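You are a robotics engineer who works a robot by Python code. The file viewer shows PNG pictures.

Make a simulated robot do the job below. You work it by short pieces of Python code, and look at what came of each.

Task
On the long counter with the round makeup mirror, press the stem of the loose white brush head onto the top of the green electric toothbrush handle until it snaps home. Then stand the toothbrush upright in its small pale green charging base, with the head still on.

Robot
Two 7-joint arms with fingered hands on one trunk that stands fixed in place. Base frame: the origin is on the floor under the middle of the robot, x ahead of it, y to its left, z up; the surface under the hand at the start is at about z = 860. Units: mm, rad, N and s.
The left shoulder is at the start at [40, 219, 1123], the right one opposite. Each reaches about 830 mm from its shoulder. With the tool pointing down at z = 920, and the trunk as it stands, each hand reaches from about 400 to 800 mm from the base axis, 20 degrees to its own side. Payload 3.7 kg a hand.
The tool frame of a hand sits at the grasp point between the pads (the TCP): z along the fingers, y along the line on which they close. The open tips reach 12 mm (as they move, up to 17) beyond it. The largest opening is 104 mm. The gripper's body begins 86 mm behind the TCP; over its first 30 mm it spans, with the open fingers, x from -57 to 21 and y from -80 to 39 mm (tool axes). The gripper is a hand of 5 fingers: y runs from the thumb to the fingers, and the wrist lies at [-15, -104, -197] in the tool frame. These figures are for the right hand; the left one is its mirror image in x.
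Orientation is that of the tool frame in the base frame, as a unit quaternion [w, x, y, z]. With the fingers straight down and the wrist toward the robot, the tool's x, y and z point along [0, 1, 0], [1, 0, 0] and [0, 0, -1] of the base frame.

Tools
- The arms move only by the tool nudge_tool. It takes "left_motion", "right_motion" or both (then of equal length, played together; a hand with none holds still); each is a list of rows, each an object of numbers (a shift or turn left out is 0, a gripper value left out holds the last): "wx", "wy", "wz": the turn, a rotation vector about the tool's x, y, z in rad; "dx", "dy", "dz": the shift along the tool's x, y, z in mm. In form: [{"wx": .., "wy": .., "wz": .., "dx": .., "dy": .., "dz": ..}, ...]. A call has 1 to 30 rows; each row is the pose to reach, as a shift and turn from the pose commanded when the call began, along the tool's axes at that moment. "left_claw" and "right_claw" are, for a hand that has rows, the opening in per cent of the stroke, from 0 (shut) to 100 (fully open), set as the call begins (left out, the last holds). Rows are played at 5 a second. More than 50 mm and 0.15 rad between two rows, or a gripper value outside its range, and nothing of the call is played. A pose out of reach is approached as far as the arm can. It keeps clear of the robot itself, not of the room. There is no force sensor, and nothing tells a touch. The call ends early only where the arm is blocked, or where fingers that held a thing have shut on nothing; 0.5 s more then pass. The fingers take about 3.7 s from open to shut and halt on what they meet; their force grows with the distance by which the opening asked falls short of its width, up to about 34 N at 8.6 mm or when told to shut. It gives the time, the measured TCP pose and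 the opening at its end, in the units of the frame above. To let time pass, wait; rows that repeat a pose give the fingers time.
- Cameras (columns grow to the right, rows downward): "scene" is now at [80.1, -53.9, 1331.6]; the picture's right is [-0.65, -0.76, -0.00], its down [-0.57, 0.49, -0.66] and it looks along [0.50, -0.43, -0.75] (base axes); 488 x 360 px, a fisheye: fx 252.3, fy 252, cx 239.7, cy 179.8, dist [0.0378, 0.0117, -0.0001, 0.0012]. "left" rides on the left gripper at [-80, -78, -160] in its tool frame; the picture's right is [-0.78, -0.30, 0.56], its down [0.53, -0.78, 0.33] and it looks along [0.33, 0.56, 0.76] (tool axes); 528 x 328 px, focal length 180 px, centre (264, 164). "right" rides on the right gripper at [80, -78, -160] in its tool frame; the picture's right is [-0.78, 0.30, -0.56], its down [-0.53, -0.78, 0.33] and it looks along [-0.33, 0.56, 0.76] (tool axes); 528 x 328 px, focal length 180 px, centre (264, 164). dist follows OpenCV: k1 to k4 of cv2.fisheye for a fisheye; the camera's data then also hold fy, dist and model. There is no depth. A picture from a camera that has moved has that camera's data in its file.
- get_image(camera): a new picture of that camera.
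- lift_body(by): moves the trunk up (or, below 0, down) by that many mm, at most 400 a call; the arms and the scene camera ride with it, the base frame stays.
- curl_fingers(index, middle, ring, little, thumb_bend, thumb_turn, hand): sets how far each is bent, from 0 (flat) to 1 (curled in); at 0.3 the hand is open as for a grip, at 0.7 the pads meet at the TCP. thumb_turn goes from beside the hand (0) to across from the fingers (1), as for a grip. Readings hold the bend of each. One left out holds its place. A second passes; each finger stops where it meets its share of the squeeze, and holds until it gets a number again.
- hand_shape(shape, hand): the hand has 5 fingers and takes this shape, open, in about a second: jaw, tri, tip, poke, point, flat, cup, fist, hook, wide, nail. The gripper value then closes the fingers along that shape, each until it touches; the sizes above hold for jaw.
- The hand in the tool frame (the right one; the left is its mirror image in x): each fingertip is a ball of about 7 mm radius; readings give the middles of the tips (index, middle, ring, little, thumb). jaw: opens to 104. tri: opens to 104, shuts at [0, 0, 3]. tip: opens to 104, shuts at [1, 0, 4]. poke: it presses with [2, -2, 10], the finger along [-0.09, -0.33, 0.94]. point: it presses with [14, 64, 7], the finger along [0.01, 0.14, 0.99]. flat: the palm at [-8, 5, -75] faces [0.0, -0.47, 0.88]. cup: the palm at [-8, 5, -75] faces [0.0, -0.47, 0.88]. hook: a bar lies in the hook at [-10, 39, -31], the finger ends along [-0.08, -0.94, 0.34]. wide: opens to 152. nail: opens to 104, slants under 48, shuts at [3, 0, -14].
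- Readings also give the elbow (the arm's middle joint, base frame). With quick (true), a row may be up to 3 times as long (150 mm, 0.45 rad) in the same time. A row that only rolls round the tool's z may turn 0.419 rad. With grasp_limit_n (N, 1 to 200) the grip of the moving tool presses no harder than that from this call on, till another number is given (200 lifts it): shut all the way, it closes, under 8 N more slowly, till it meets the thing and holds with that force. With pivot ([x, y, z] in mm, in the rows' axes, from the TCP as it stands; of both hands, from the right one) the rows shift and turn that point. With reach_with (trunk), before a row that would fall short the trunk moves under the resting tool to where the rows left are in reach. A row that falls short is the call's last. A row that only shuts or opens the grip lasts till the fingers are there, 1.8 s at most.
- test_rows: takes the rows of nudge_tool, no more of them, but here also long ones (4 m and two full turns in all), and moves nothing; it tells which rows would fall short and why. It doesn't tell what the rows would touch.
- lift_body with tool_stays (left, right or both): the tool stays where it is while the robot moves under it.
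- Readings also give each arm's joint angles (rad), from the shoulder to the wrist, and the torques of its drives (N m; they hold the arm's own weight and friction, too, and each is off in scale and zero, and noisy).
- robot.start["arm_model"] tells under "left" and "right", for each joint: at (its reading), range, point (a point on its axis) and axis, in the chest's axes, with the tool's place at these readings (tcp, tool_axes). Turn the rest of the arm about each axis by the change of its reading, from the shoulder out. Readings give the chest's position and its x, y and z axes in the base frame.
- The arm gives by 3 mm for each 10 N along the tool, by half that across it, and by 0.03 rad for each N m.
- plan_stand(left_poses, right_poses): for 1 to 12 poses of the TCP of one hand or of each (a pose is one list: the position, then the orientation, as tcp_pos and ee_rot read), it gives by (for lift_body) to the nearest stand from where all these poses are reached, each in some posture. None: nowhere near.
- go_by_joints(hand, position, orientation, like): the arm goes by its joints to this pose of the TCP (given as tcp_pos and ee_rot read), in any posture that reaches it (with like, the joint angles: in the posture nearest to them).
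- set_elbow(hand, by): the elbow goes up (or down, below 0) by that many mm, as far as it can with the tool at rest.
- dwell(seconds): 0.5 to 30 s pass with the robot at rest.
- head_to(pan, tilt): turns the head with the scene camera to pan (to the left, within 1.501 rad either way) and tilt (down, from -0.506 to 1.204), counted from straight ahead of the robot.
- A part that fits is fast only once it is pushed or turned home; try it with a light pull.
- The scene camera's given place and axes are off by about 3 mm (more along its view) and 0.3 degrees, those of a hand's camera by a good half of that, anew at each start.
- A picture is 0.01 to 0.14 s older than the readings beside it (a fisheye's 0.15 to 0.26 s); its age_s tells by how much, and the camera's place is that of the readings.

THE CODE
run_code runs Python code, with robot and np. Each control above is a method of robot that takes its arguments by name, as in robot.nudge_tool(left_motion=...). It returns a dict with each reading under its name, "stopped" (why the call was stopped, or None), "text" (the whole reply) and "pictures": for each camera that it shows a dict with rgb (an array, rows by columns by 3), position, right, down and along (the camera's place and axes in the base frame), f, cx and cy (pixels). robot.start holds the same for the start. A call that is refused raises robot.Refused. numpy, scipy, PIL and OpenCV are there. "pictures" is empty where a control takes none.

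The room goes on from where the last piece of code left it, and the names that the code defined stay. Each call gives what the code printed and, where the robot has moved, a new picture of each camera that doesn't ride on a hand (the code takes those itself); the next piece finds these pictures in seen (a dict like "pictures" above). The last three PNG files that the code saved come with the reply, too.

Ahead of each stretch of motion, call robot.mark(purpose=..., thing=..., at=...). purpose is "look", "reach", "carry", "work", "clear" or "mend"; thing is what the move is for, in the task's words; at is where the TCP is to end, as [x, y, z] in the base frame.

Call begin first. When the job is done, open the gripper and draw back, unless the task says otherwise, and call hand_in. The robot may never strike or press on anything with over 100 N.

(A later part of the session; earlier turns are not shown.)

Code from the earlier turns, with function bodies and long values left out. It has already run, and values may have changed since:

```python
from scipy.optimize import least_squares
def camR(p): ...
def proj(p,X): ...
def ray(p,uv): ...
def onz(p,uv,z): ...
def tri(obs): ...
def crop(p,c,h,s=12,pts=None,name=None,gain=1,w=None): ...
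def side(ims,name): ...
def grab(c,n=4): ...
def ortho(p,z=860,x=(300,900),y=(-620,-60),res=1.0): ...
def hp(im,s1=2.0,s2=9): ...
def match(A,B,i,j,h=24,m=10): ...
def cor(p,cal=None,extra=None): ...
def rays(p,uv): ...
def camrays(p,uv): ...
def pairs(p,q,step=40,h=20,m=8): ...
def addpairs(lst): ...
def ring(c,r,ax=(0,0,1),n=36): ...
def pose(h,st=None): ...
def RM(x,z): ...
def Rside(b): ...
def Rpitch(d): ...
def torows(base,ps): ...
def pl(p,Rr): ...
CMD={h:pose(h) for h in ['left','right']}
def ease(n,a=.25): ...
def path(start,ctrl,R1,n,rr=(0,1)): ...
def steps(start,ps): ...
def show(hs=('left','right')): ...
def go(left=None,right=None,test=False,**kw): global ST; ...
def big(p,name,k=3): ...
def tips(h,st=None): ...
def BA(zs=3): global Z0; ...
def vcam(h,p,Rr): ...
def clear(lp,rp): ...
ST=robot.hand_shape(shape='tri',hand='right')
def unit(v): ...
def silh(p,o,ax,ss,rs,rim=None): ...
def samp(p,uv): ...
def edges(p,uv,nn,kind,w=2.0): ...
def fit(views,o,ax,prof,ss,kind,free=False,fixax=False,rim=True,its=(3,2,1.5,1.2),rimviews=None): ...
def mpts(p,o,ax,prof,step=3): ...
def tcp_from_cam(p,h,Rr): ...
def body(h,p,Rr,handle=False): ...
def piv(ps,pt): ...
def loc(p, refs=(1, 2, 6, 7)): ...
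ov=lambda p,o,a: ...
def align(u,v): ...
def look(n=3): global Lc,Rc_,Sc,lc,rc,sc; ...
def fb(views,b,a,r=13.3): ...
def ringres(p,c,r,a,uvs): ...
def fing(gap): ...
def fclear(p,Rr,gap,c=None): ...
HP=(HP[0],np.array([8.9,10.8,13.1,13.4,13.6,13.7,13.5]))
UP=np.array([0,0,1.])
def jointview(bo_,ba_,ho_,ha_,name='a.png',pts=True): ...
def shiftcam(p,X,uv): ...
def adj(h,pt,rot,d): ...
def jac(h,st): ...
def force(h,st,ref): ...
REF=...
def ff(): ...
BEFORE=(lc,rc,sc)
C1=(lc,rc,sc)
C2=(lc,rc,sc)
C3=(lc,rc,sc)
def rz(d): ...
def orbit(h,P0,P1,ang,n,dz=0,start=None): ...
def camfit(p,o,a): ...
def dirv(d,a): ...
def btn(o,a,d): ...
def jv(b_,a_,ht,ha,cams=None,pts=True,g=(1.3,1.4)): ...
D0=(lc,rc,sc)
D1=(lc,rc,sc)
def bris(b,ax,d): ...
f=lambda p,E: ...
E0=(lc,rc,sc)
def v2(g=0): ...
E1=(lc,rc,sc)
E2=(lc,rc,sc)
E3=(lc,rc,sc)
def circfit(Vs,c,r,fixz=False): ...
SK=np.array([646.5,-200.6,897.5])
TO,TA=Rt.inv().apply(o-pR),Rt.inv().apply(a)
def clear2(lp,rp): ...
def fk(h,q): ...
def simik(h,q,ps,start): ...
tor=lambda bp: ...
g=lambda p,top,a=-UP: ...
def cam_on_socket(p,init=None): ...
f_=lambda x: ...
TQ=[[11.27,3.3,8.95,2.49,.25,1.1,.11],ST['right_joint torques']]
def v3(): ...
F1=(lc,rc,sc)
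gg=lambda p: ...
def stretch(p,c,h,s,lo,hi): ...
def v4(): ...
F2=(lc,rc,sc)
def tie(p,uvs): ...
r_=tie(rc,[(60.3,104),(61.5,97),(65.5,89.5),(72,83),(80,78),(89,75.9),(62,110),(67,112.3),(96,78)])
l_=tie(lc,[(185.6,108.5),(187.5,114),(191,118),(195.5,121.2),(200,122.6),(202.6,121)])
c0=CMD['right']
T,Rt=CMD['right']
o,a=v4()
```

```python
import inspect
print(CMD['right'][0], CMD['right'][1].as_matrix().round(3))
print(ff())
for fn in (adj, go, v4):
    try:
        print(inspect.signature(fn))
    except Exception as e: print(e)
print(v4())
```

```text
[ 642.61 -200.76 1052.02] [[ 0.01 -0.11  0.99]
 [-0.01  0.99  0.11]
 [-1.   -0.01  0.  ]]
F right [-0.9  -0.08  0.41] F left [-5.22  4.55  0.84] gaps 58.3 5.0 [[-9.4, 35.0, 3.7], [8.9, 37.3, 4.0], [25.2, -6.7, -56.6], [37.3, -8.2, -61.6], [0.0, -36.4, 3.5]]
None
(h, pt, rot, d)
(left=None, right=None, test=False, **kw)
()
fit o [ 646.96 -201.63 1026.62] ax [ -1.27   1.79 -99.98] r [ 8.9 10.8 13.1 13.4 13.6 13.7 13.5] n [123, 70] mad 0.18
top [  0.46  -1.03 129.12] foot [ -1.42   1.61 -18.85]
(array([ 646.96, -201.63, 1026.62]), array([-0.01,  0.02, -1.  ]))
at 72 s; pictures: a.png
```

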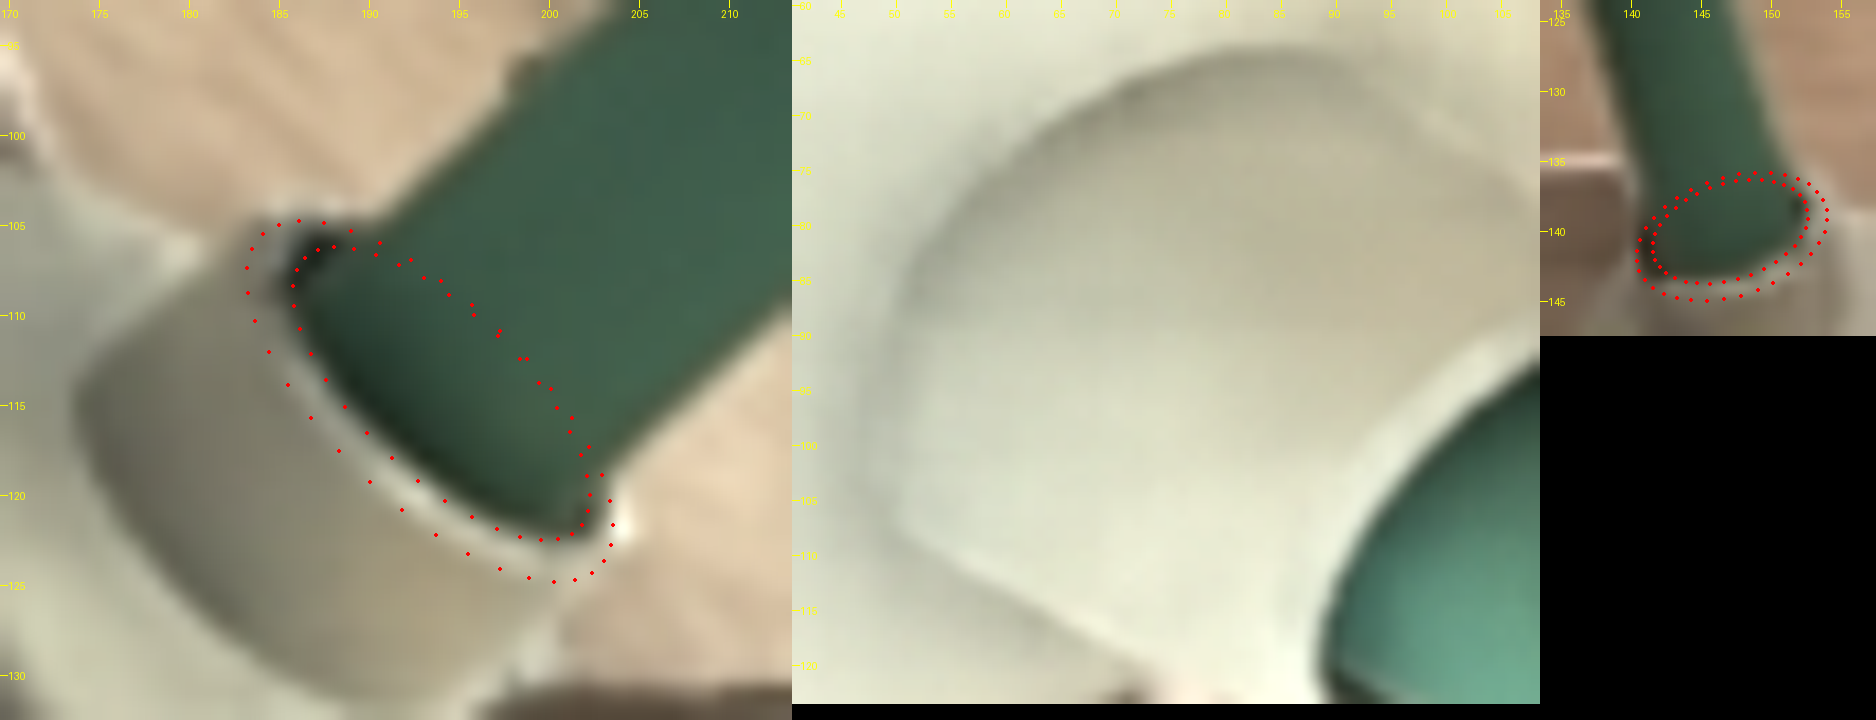

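```python
p,Rr=CMD['right']
e=p+np.array([0.3,-0.3,-5.0])
robot.mark(purpose='carry',thing='toothbrush into its charging base',at=[float(x) for x in e])
go(right=[(p+(e-p)*0.5,Rr),(e,Rr)])
ff()
print(v4())
```

```text
t 72.8 stopped None chest [1.3, -0.9, 1122.8]
right [ 643.9 -199.8 1051. ] err [0.99 1.26 3.98] roterr deg [ 0.01 -0.4  -0.14] gap 5.0
    fingertips [[9.0, 10.6, 3.6], [-8.8, 10.0, 4.6], [-25.6, -5.5, -65.0], [-36.6, -6.1, -70.9], [-2.5, -13.1, 3.1]]
    bend [0.67, 0.68, 1.0, 1.0, 0.67, 1.0]
    joint angles [0.757, 0.817, -0.564, 1.7, 1.658, -0.435, -2.142]
    joint torques [8.08, 3.53, 5.56, 1.6, 0.38, -0.02, 0.26]
    elbow [207.9, -444.0, 971.8]
F right [ 1.78  1.97 -5.66] F left [-5.34  4.12  0.7 ] gaps 58.3 5.0 [[-9.4, 35.0, 3.7], [8.9, 37.3, 4.0], [25.2, -6.7, -56.6], [37.3, -8.2, -61.6], [0.0, -36.4, 3.5]]
fit o [ 646.92 -201.62 1026.62] ax [ -1.2    1.75 -99.98] r [ 8.9 10.8 13.1 13.4 13.6 13.7 13.5] n [122, 70] mad 0.2
top [  0.42  -1.02 129.12] foot [ -1.35   1.58 -18.85]
(array([ 646.92, -201.62, 1026.62]), array([-0.01,  0.02, -1.  ]))
at 73 s; pictures: scene, a.png
```

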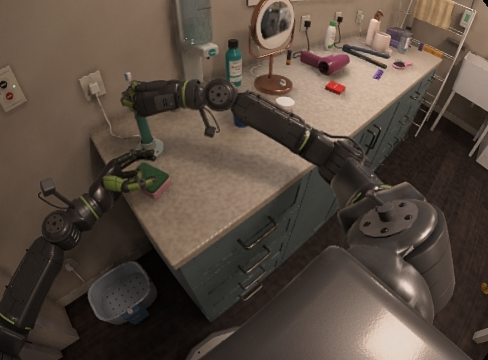

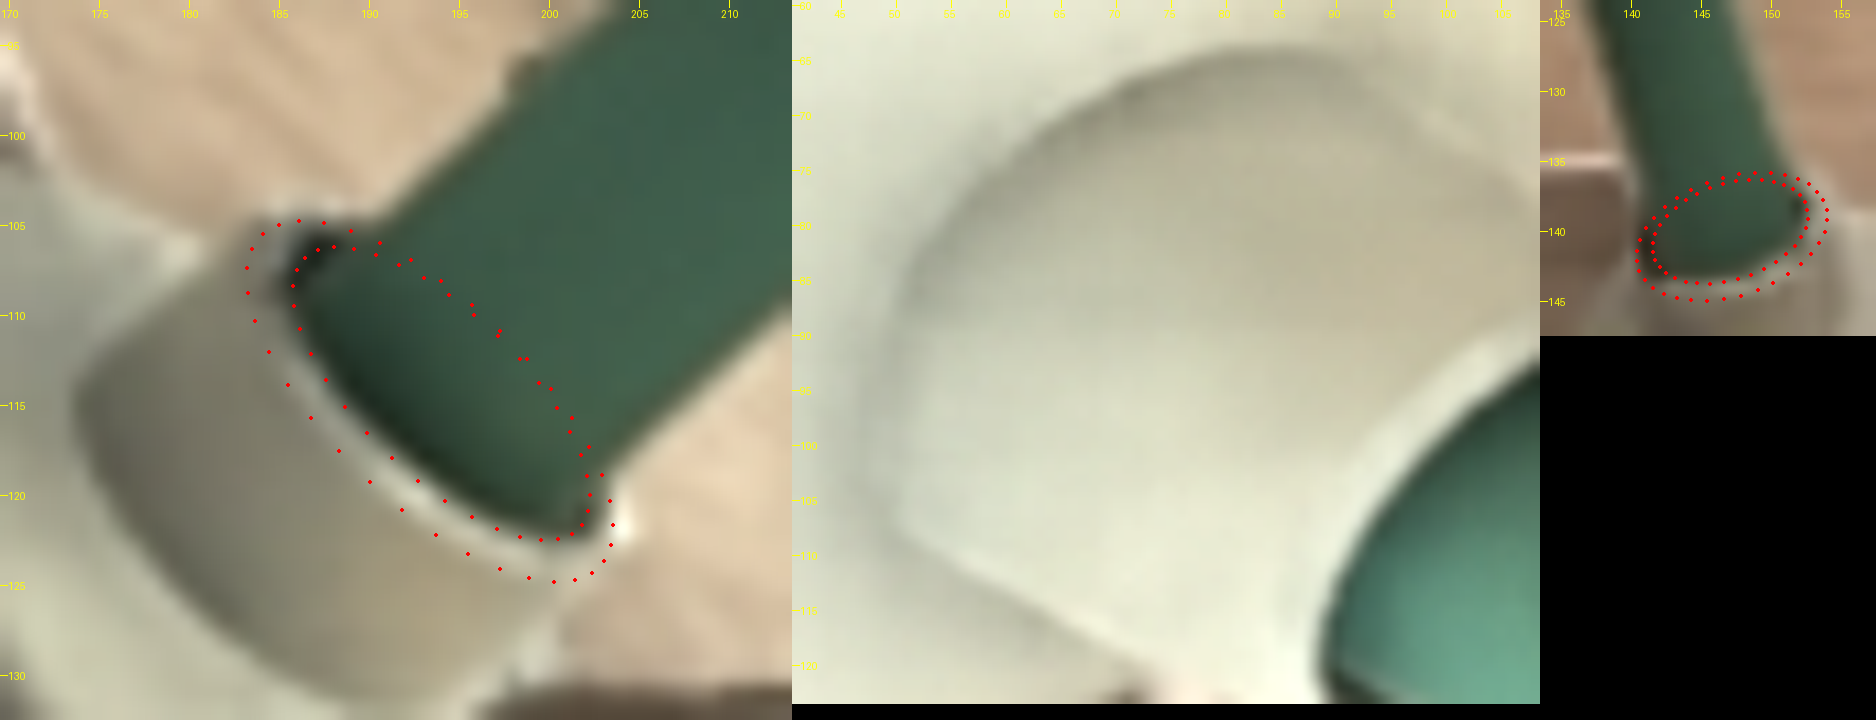

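```python
look(4)
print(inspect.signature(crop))
big(lc,'a.png',3)
u,v=proj(lc,SK+np.array([0,0,-18]))
def ring(z,r,n=24): 
    a=np.linspace(0,2*np.pi,n,endpoint=False)
    return [np.array([SK[0]+r*np.cos(t),SK[1]+r*np.sin(t),z]) for t in a]
im1=crop(lc,(u,v),34,14,[],name='b.png')
big(rc,'c.png',3)
```

```text
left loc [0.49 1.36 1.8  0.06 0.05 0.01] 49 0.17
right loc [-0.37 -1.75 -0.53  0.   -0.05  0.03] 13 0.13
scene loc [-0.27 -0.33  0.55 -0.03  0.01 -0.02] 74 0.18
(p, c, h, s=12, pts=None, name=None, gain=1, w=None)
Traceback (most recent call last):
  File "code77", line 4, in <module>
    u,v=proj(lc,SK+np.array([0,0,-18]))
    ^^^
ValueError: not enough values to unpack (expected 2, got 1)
at 73 s; pictures: a.png
```

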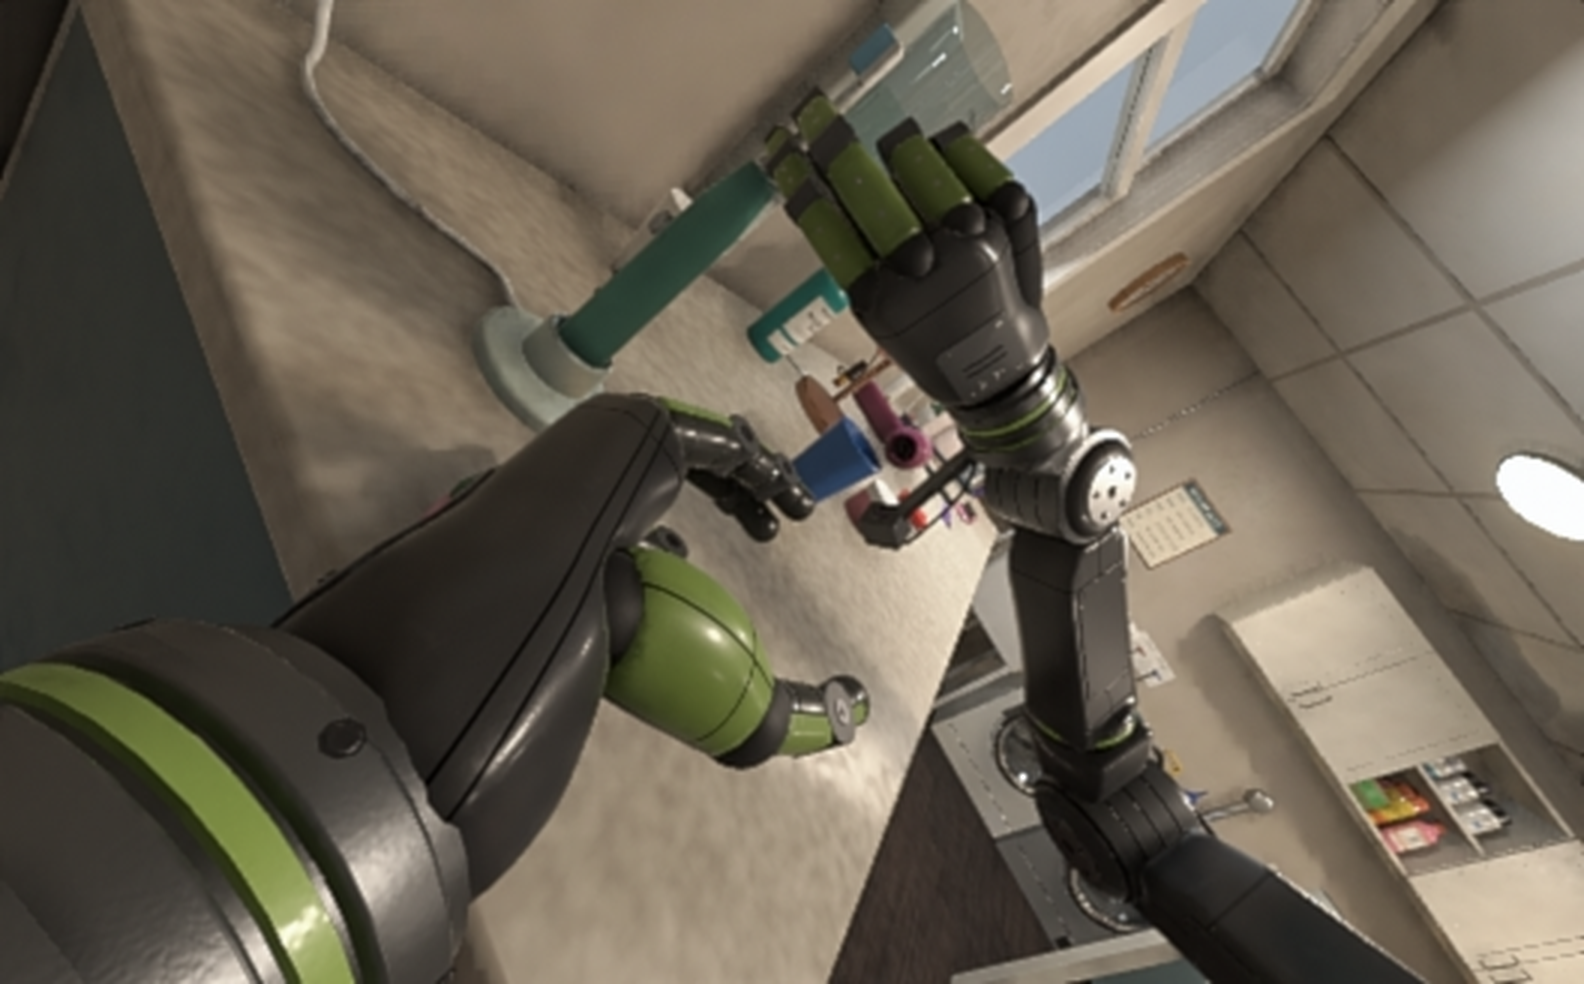

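```python
def ring(z,r,n=36): 
    a=np.linspace(0,2*np.pi,n,endpoint=False)
    return np.array([[SK[0]+r*np.cos(t),SK[1]+r*np.sin(t),z] for t in a])
c=proj(lc,SK+np.array([0,0,-18]))[0]
im1=crop(lc,c,30,14,pts=proj(lc,ring(878.6,19.5)))
c2=proj(rc,SK+np.array([0,0,-18]))[0]
im2=crop(rc,c2,60,7,pts=proj(rc,ring(878.6,19.5)))
side([im1,im2],'b.png')
big(rc,'c.png',3)
c3=proj(sc,SK+np.array([0,0,70]))[0]
crop(sc,c3,55,8,name='a.png',gain=1.4)
```

```text
Traceback (most recent call last):
  File "code78", line 5, in <module>
    im1=crop(lc,c,30,14,pts=proj(lc,ring(878.6,19.5)))
  File "code2", line 51, in crop
    for u,v in proj(p,pts):
               ~~~~^^^^^^^
  File "code2", line 14, in proj
    X=np.atleast_2d(np.array(X,float)); c=(X-p['position'])@camR(p).T
                                           ~^~~~~~~~~~~~~~
ValueError: operands could not be broadcast together with shapes (36,2) (3,)
at 73 s; pictures: none, as the robot has not moved
```

```python
c=proj(lc,SK+np.array([0,0,-18]))[0]
im1=crop(lc,c,30,14,pts=ring(878.6,19.5))
c2=proj(rc,SK+np.array([0,0,-18]))[0]
im2=crop(rc,c2,60,7,pts=ring(878.6,19.5))
side([im1,im2],'b.png')
big(rc,'c.png',3)
c3=proj(sc,SK+np.array([0,0,70]))[0]
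crop(sc,c3,55,8,name='a.png',gain=1.4)
```

```text
at 73 s; pictures: b.png, c.png, a.png
```

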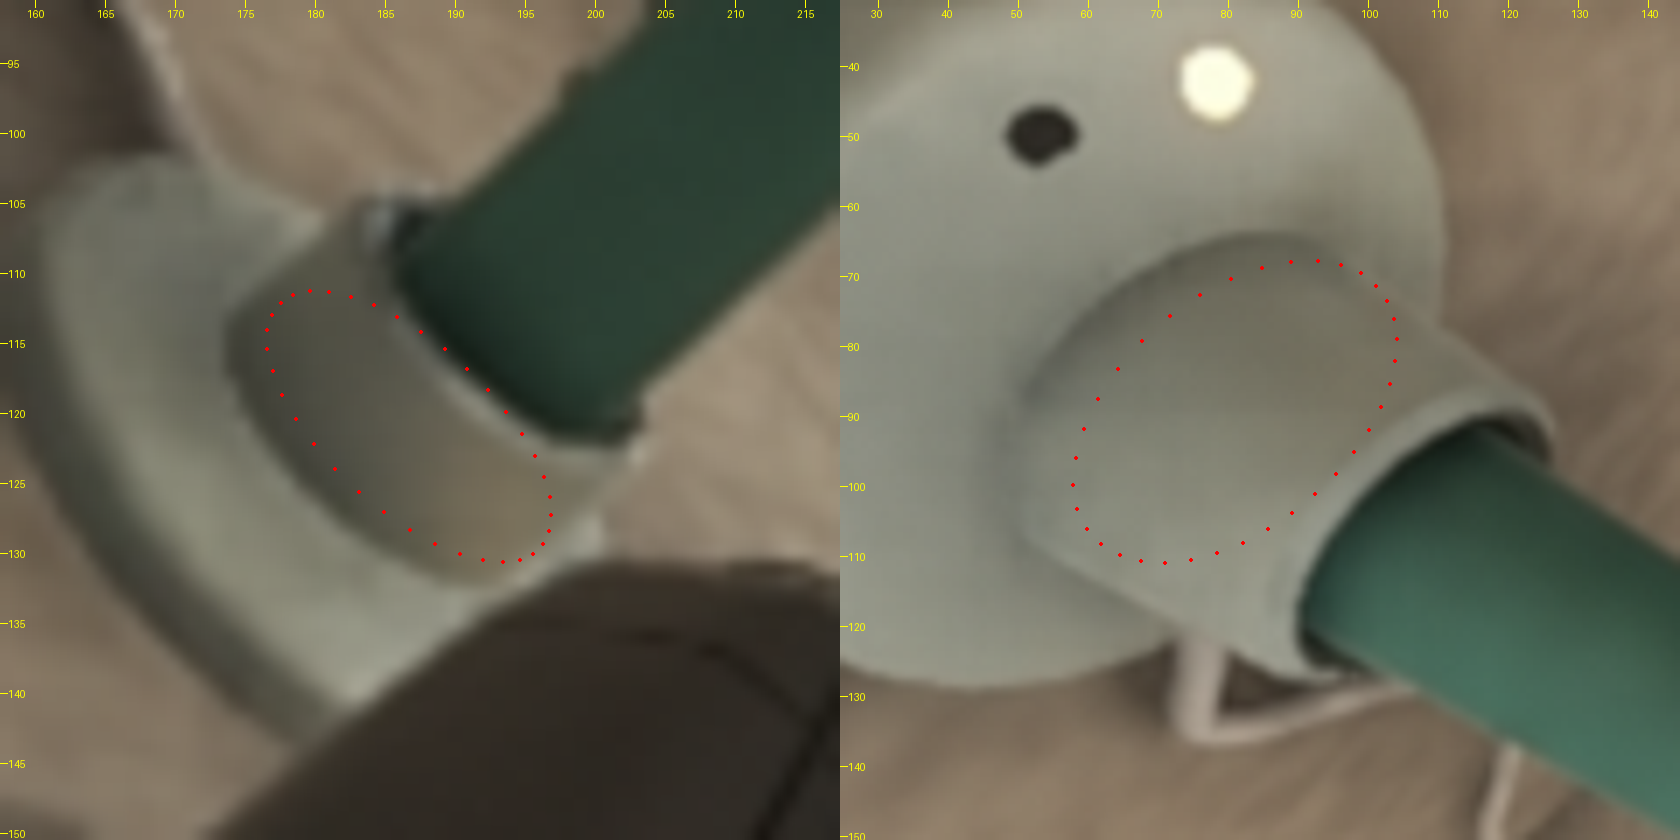

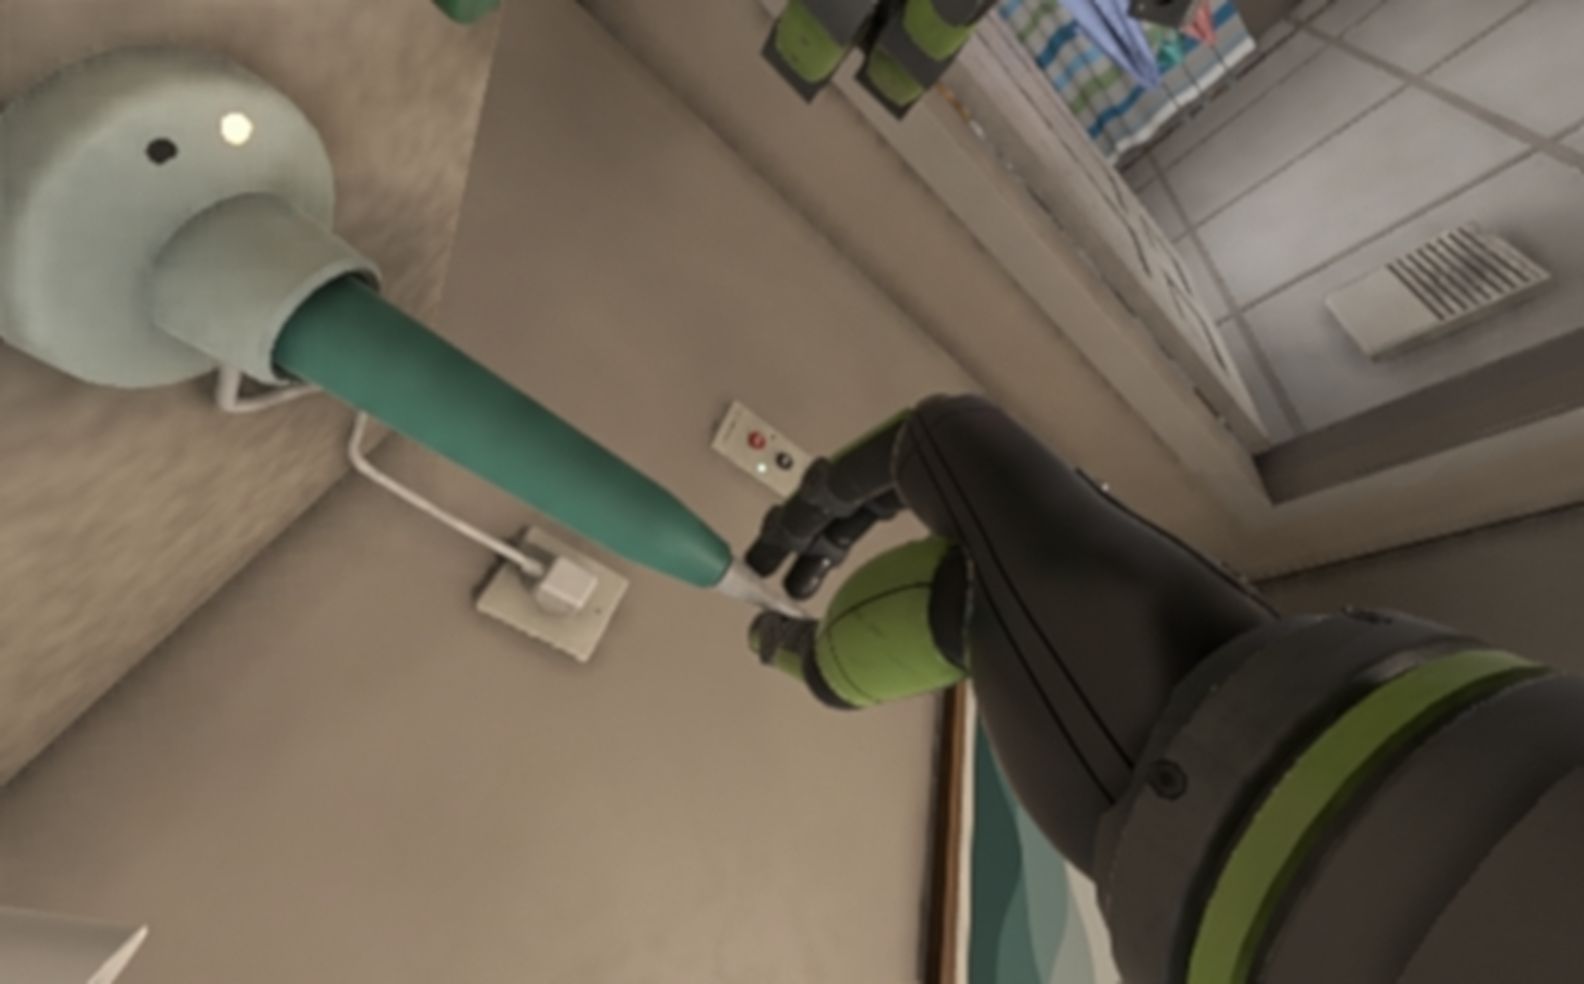

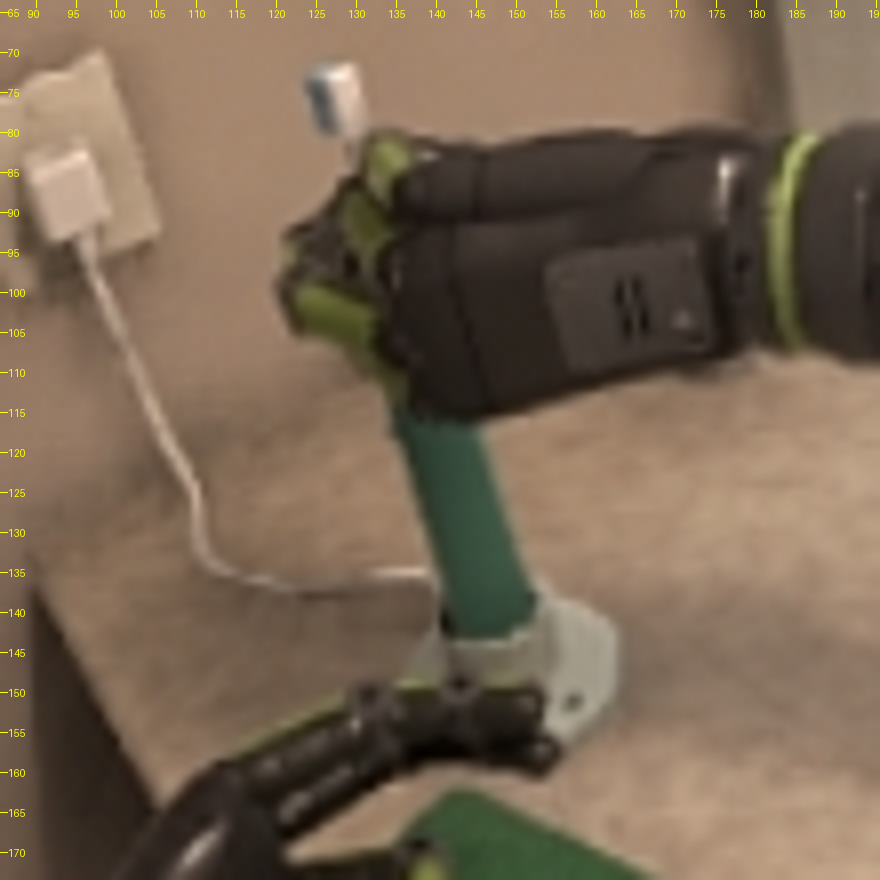

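```python
cands=[]
for k,v in list(globals().items()):
    if isinstance(v,dict) and 'rgb' in v and 'position' in v:
        cands.append((k,v))
    elif isinstance(v,dict):
        for k2,v2 in v.items():
            if isinstance(v2,dict) and 'rgb' in v2 and 'position' in v2: cands.append((k+'.'+str(k2),v2))
    elif isinstance(v,(list,tuple)) and len(v)<50:
        for i,v2 in enumerate(v):
            if isinstance(v2,dict) and 'rgb' in v2 and 'position' in v2: cands.append((k+'[%d]'%i,v2))
for k,v in cands:
    print(k,v['rgb'].shape,np.round(v['position']),np.round(proj(v,SK+np.array([0,0,-20]))[0]))
s0=robot.start['pictures']['scene']
c0=proj(s0,SK+np.array([0,0,-20]))[0]
side([crop(s0,c0,22,16,gain=1.2),crop(sc,proj(sc,SK+np.array([0,0,-20]))[0],22,16,gain=1.2)],'a.png')
```

```text
seen.scene (360, 488, 3) [  81.  -52. 1331.] [150. 146.]
pics.scene (360, 488, 3) [  80.  -54. 1332.] [149. 147.]
pics.left (328, 528, 3) [ 345. -133. 1300.] [340. 114.]
pics.right (328, 528, 3) [ 216. -315. 1311.] [196.  79.]
r (328, 528, 3) [ 215. -313. 1312.] [196.  79.]
P0.scene (360, 488, 3) [  80.  -54. 1332.] [149. 147.]
P0.left (328, 528, 3) [ 345. -133. 1300.] [340. 113.]
P0.right (328, 528, 3) [ 216. -315. 1311.] [195.  78.]
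S (360, 488, 3) [  80.  -54. 1332.] [149. 147.]
L (328, 528, 3) [ 345. -133. 1300.] [340. 113.]
R_ (328, 528, 3) [ 216. -315. 1311.] [195.  78.]
VIEWS[0] (360, 488, 3) [  80.  -54. 1332.] [149. 147.]
VIEWS[1] (328, 528, 3) [ 345. -133. 1300.] [340. 113.]
VIEWS[2] (328, 528, 3) [ 216. -315. 1311.] [195.  78.]
VIEWS[3] (328, 528, 3) [ 408. -114. 1038.] [-5. 16.]
VIEWS[4] (328, 528, 3) [ 379. -163. 1027.] [-166.  -91.]
VIEWS[5] (328, 528, 3) [ 378. -162. 1025.] [-161.  -93.]
VIEWS[6] (328, 528, 3) [ 324.  -88. 1141.] [290. 149.]
VIEWS[7] (328, 528, 3) [ 371. -206. 1058.] [250.  66.]
VIEWS[8] (360, 488, 3) [  82.  -53. 1331.] [150. 146.]
VIEWS[9] (328, 528, 3) [ 371. -206. 1033.] [258.  54.]
s (360, 488, 3) [  84.  -54. 1328.] [148. 145.]
l (328, 528, 3) [ 346. -134. 1298.] [340. 113.]
L1 (328, 528, 3) [ 408. -114. 1038.] [-5. 16.]
R1 (328, 528, 3) [ 216. -315. 1311.] [196.  78.]
S1 (360, 488, 3) [  80.  -54. 1331.] [149. 146.]
l1 (328, 528, 3) [ 408. -116. 1038.] [-8. 16.]
L2 (328, 528, 3) [ 379. -163. 1027.] [-166.  -91.]
R2 (328, 528, 3) [ 215. -315. 1311.] [196.  78.]
S2 (360, 488, 3) [  80.  -55. 1332.] [149. 147.]
L3 (328, 528, 3) [ 378. -162. 1025.] [-161.  -93.]
R3 (328, 528, 3) [ 215. -315. 1311.] [196.  78.]
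S3 (360, 488, 3) [  80.  -55. 1332.] [149. 147.]
L4 (328, 528, 3) [ 324.  -88. 1141.] [290. 149.]
R4 (328, 528, 3) [ 371. -206. 1058.] [250.  66.]
S4 (360, 488, 3) [  82.  -53. 1331.] [150. 146.]
l4 (328, 528, 3) [ 326.  -90. 1139.] [289. 149.]
r4 (328, 528, 3) [ 370. -205. 1059.] [249.  67.]
s4 (360, 488, 3) [  85.  -53. 1328.] [149. 145.]
V[0] (360, 488, 3) [  83.  -54. 1328.] [148. 145.]
V[1] (328, 528, 3) [ 215. -313. 1311.] [196.  79.]
V[2] (328, 528, 3) [ 407. -116. 1039.] [-9. 15.]
V[3] (328, 528, 3) [ 379. -164. 1026.] [-168.  -92.]
V[4] (328, 528, 3) [ 346. -134. 1297.] [340. 113.]
V2[0] (328, 528, 3) [ 346. -134. 1297.] [340. 113.]
V2[1] (328, 528, 3) [ 370. -205. 1059.] [249.  67.]
V2[2] (328, 528, 3) [ 326.  -90. 1139.] [289. 149.]
V2[3] (328, 528, 3) [ 215. -313. 1311.] [196.  79.]
L5 (328, 528, 3) [ 324.  -88. 1141.] [289. 149.]
R5 (328, 528, 3) [ 371. -206. 1033.] [258.  54.]
l5 (328, 528, 3) [ 326.  -90. 1139.] [289. 149.]
r5 (328, 528, 3) [ 370. -206. 1034.] [257.  54.]
L6 (328, 528, 3) [ 324.  -88. 1141.] [289. 149.]
R6 (328, 528, 3) [ 371. -206. 1033.] [258.  54.]
S6 (360, 488, 3) [  82.  -53. 1331.] [150. 146.]
l6 (328, 528, 3) [ 326.  -90. 1139.] [289. 149.]
s6 (360, 488, 3) [  85.  -54. 1328.] [149. 145.]
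r6 (328, 528, 3) [ 370. -206. 1034.] [257.  54.]
L7 (328, 528, 3) [ 275. -146. 1095.] [256. 133.]
R7 (328, 528, 3) [ 371. -206. 1033.] [258.  54.]
S7 (360, 488, 3) [  81.  -54. 1332.] [149. 147.]
l7 (328, 528, 3) [ 275. -148. 1094.] [256. 133.]
r7 (328, 528, 3) [ 370. -206. 1034.] [257.  54.]
s7 (360, 488, 3) [  85.  -54. 1328.] [149. 145.]
Lc (328, 528, 3) [ 471.   36. 1048.] [189. 122.]
Rc_ (328, 528, 3) [ 494. -295.  971.] [79. 85.]
Sc (360, 488, 3) [  81.  -52. 1331.] [150. 146.]
lc (328, 528, 3) [ 469.   31. 1048.] [187. 121.]
rc (328, 528, 3) [ 493. -295.  969.] [82. 89.]
sc (360, 488, 3) [  85.  -53. 1327.] [149. 145.]
PRE[0] (328, 528, 3) [ 427.   -8. 1040.] [177. 112.]
PRE[1] (328, 528, 3) [ 446. -361.  964.] [-265.  476.]
PRE[2] (360, 488, 3) [  86.  -54. 1328.] [149. 145.]
l_ (328, 528, 3) [ 469.   31. 1048.] [187. 122.]
r_ (328, 528, 3) [ 493. -293.  984.] [50. 77.]
BEFORE[0] (328, 528, 3) [ 429.  -11. 1040.] [176. 113.]
BEFORE[1] (328, 528, 3) [ 451. -362.  949.] [-211.  444.]
BEFORE[2] (360, 488, 3) [  86.  -54. 1328.] [149. 145.]
C1[0] (328, 528, 3) [ 430.  -11. 1040.] [176. 114.]
C1[1] (328, 528, 3) [ 452. -362.  945.] [-224.  437.]
C1[2] (360, 488, 3) [  86.  -54. 1328.] [149. 145.]
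C2[0] (328, 528, 3) [ 429.  -11. 1040.] [177. 113.]
C2[1] (328, 528, 3) [ 452. -361.  945.] [-235.  441.]
C2[2] (360, 488, 3) [  85.  -54. 1329.] [149. 145.]
C3[0] (328, 528, 3) [ 430.  -11. 1041.] [176. 114.]
C3[1] (328, 528, 3) [ 452. -364.  948.] [-220.  431.]
C3[2] (360, 488, 3) [  85.  -54. 1328.] [149. 145.]
D0[0] (328, 528, 3) [ 531.  -63. 1041.] [148. 146.]
D0[1] (328, 528, 3) [ 378. -147.  958.] [163.  55.]
D0[2] (360, 488, 3) [  86.  -53. 1327.] [149. 145.]
D1[0] (328, 528, 3) [ 531.  -64. 1042.] [148. 146.]
D1[1] (328, 528, 3) [ 379. -148.  975.] [149.  44.]
D1[2] (360, 488, 3) [  86.  -53. 1328.] [149. 145.]
l0 (328, 528, 3) [ 531.  -63. 1042.] [148. 146.]
r0 (328, 528, 3) [ 378. -147.  957.] [164.  55.]
E0[0] (328, 528, 3) [ 531.  -63. 1041.] [148. 146.]
E0[1] (328, 528, 3) [ 373. -143.  958.] [172.  64.]
E0[2] (360, 488, 3) [  86.  -53. 1328.] [149. 145.]
E1[0] (328, 528, 3) [ 531.  -63. 1041.] [148. 146.]
E1[1] (328, 528, 3) [ 373. -143.  951.] [174.  66.]
E1[2] (360, 488, 3) [  85.  -52. 1328.] [149. 145.]
E2[0] (328, 528, 3) [ 530.  -63. 1042.] [148. 146.]
E2[1] (328, 528, 3) [ 374. -143.  947.] [175.  67.]
E2[2] (360, 488, 3) [  83.  -52. 1328.] [149. 145.]
E3[0] (328, 528, 3) [ 530.  -63. 1042.] [148. 146.]
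E3[1] (328, 528, 3) [ 373. -143.  955.] [175.  66.]
E3[2] (360, 488, 3) [  86.  -53. 1328.] [149. 145.]
Vs[0] (328, 528, 3) [ 346. -134. 1297.] [340. 113.]
Vs[1] (328, 528, 3) [ 326.  -90. 1139.] [289. 149.]
Vs[2] (328, 528, 3) [ 370. -205. 1059.] [250.  67.]
Vs[3] (328, 528, 3) [ 370. -206. 1034.] [257.  54.]
Vs[4] (328, 528, 3) [ 275. -148. 1094.] [256. 133.]
Vs[5] (328, 528, 3) [ 429.  -11. 1040.] [176. 113.]
Vs[6] (360, 488, 3) [  84.  -55. 1328.] [148. 145.]
F1[0] (328, 528, 3) [ 468.   31. 1049.] [186. 121.]
F1[1] (328, 528, 3) [ 493. -294.  979.] [51. 73.]
F1[2] (360, 488, 3) [  82.  -53. 1328.] [149. 145.]
F2[0] (328, 528, 3) [ 469.   31. 1048.] [187. 121.]
F2[1] (328, 528, 3) [ 491. -295.  985.] [52. 77.]
F2[2] (360, 488, 3) [  86.  -53. 1327.] [149. 145.]
at 73 s; pictures: a.png
```

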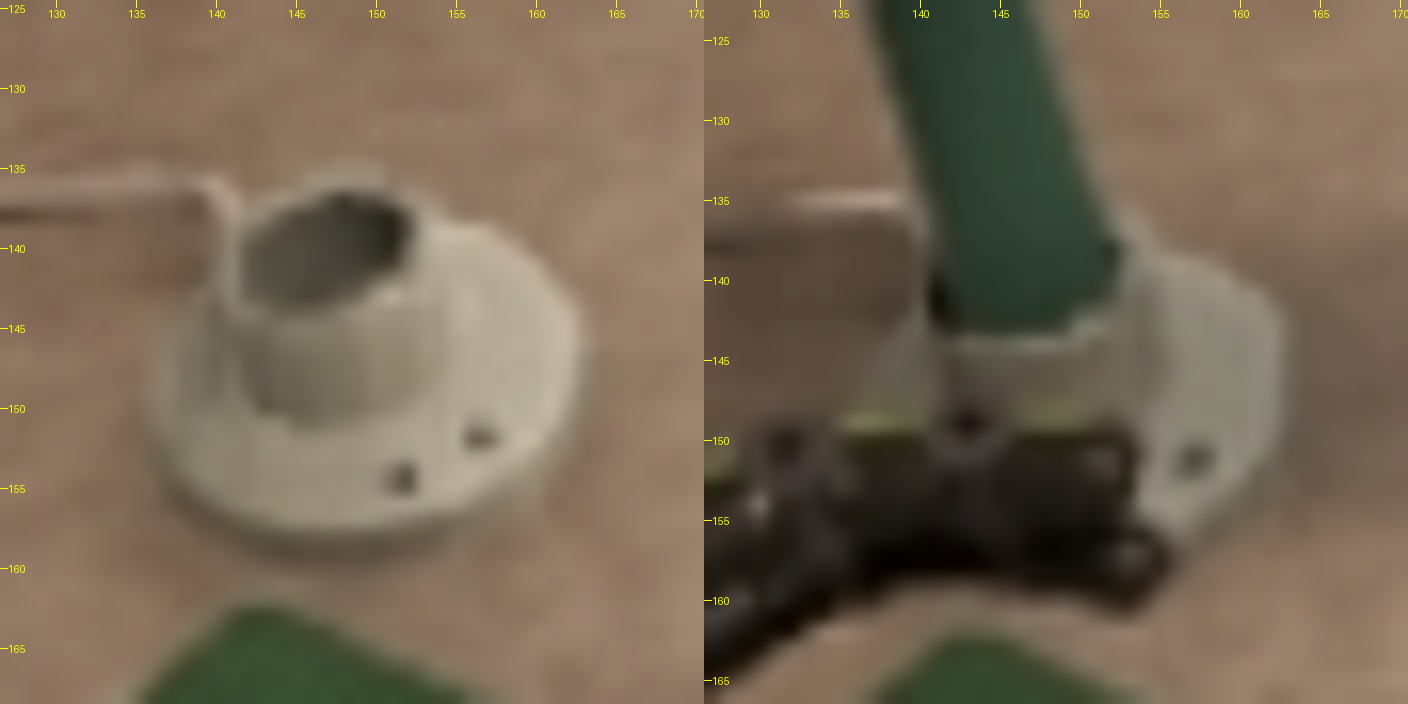

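```python
look(12)
top=np.array([646.9,-201.6,1026.6])
ims=[crop(rc,proj(rc,top)[0],14,28,gain=1.5),crop(lc,proj(lc,top)[0],14,28,gain=1.5)]
side(ims,'a.png')
ims=[]
for E in (E0,E1,E2,E3):
    ims.append(crop(E[1],(243,192),12,19,gain=1.5))
side(ims,'b.png')
ims=[]
for E in (C1,C2,F1,F2):
    ims.append(crop(E[1],(243,192),12,19,gain=1.5))
side(ims,'c.png')
```

```text
left loc [0.47 1.3  1.83 0.05 0.05 0.01] 51 0.14
right loc [-0.37 -1.77 -0.48 -0.   -0.05  0.04] 13 0.15
scene loc [-0.39 -0.34  0.56 -0.03  0.02 -0.01] 74 0.16
at 73 s; pictures: a.png, b.png, c.png
```

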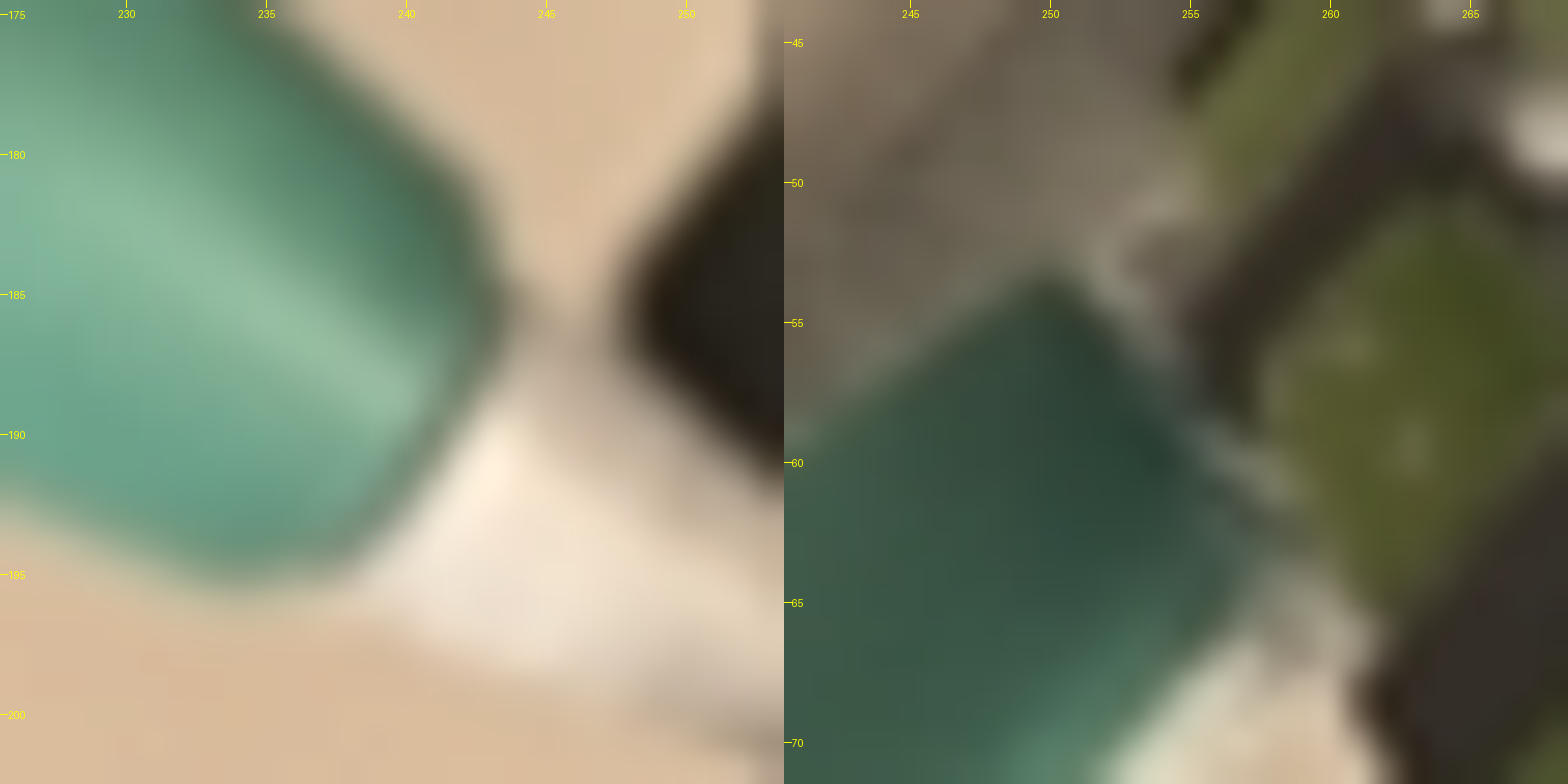

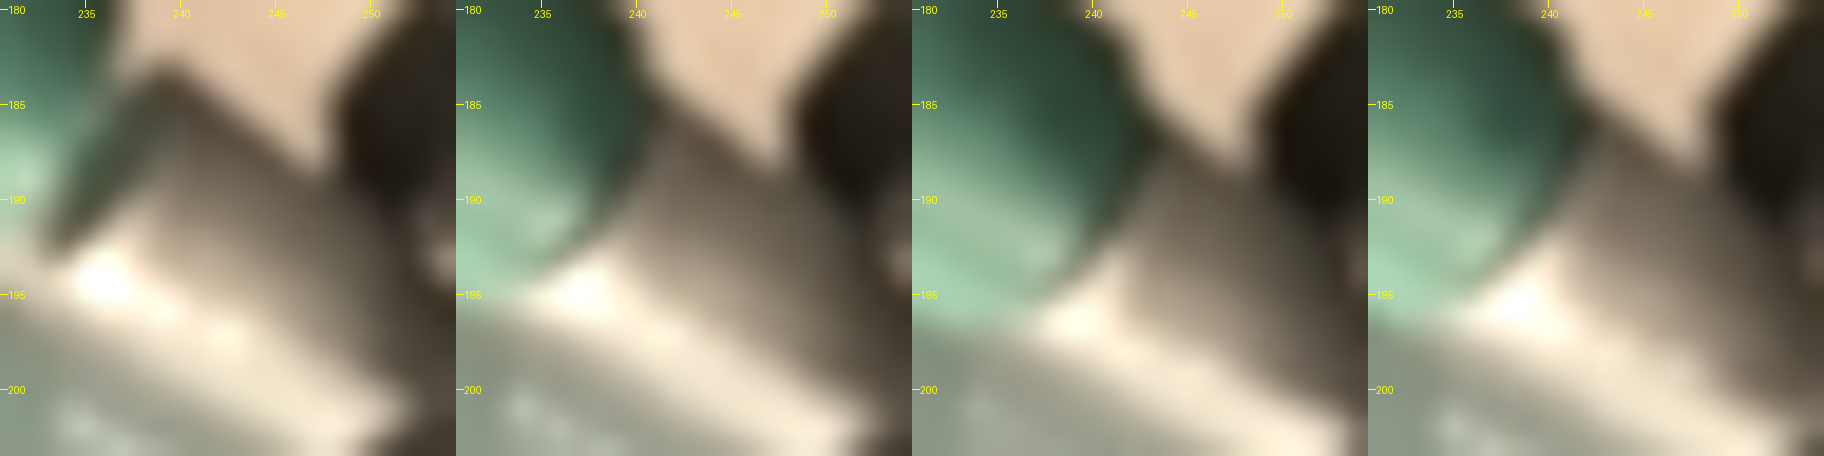

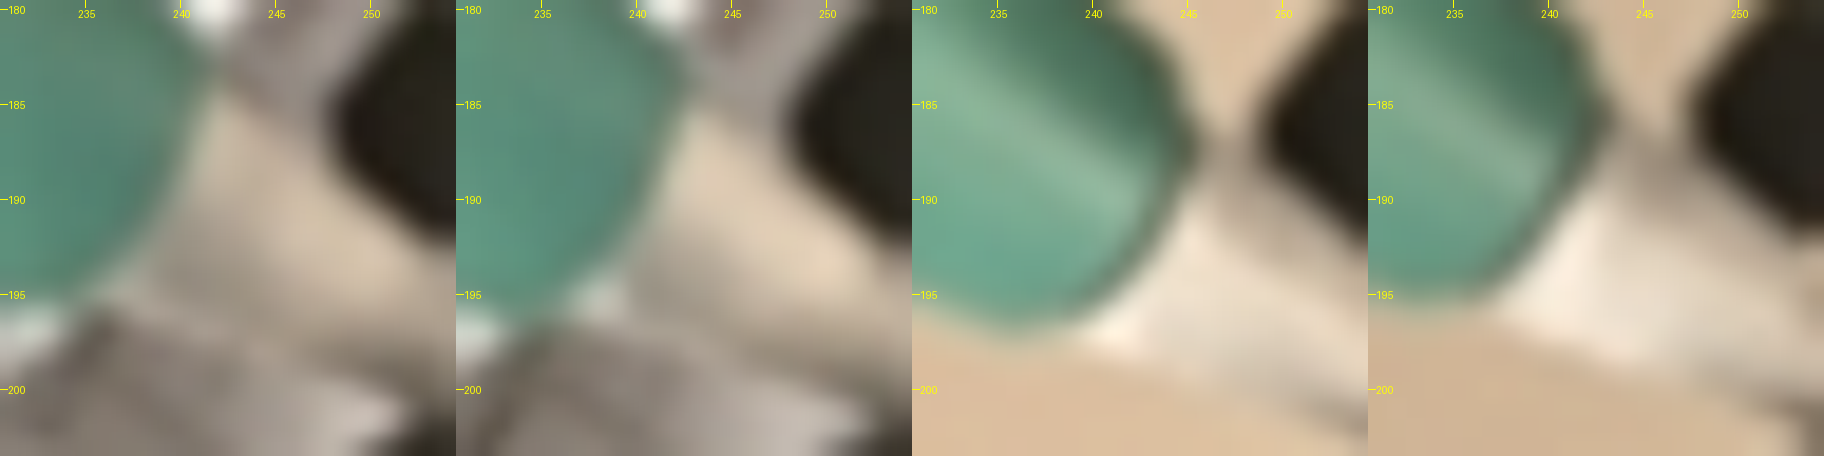

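```python
def tcp_from_cam(p,h='right'):
    Rc=np.array([p['right'],p['down'],p['along']]).T
    Tc=np.array([[-0.78,0.30,-0.56],[-0.53,-0.78,0.33],[-0.33,0.56,0.76]]).T
    U,_,Vt=np.linalg.svd(Rc@Tc.T); Rt=U@Vt
    return np.array(p['position'])-Rt@np.array([80,-78,-160]),Rt
t,Rt=tcp_from_cam(E2[1]); J=t+Rt@np.array([27,-3,6])
cJ=proj(E2[0],J)[0]; print(J,cJ,np.linalg.norm(J-E2[0]['position']))
side([crop(E[0],cJ,13,18,gain=1.4) for E in (D1,D0,E0)],'a.png')
side([crop(E[0],cJ,13,18,gain=1.4) for E in (E1,E2,E3)],'b.png')
t,Rt=tcp_from_cam(C2[1]); J2=t+Rt@np.array([28,-3,6])
cJ2=proj(C2[0],J2)[0]
side([crop(E[0],cJ2,13,18,gain=1.4) for E in (BEFORE,C1,C2,C3)],'c.png')
```

```text
[ 527.48 -237.78 1005.4 ] [305.73 180.31] 178.92733474155625
at 73 s; pictures: a.png, b.png, c.png
```

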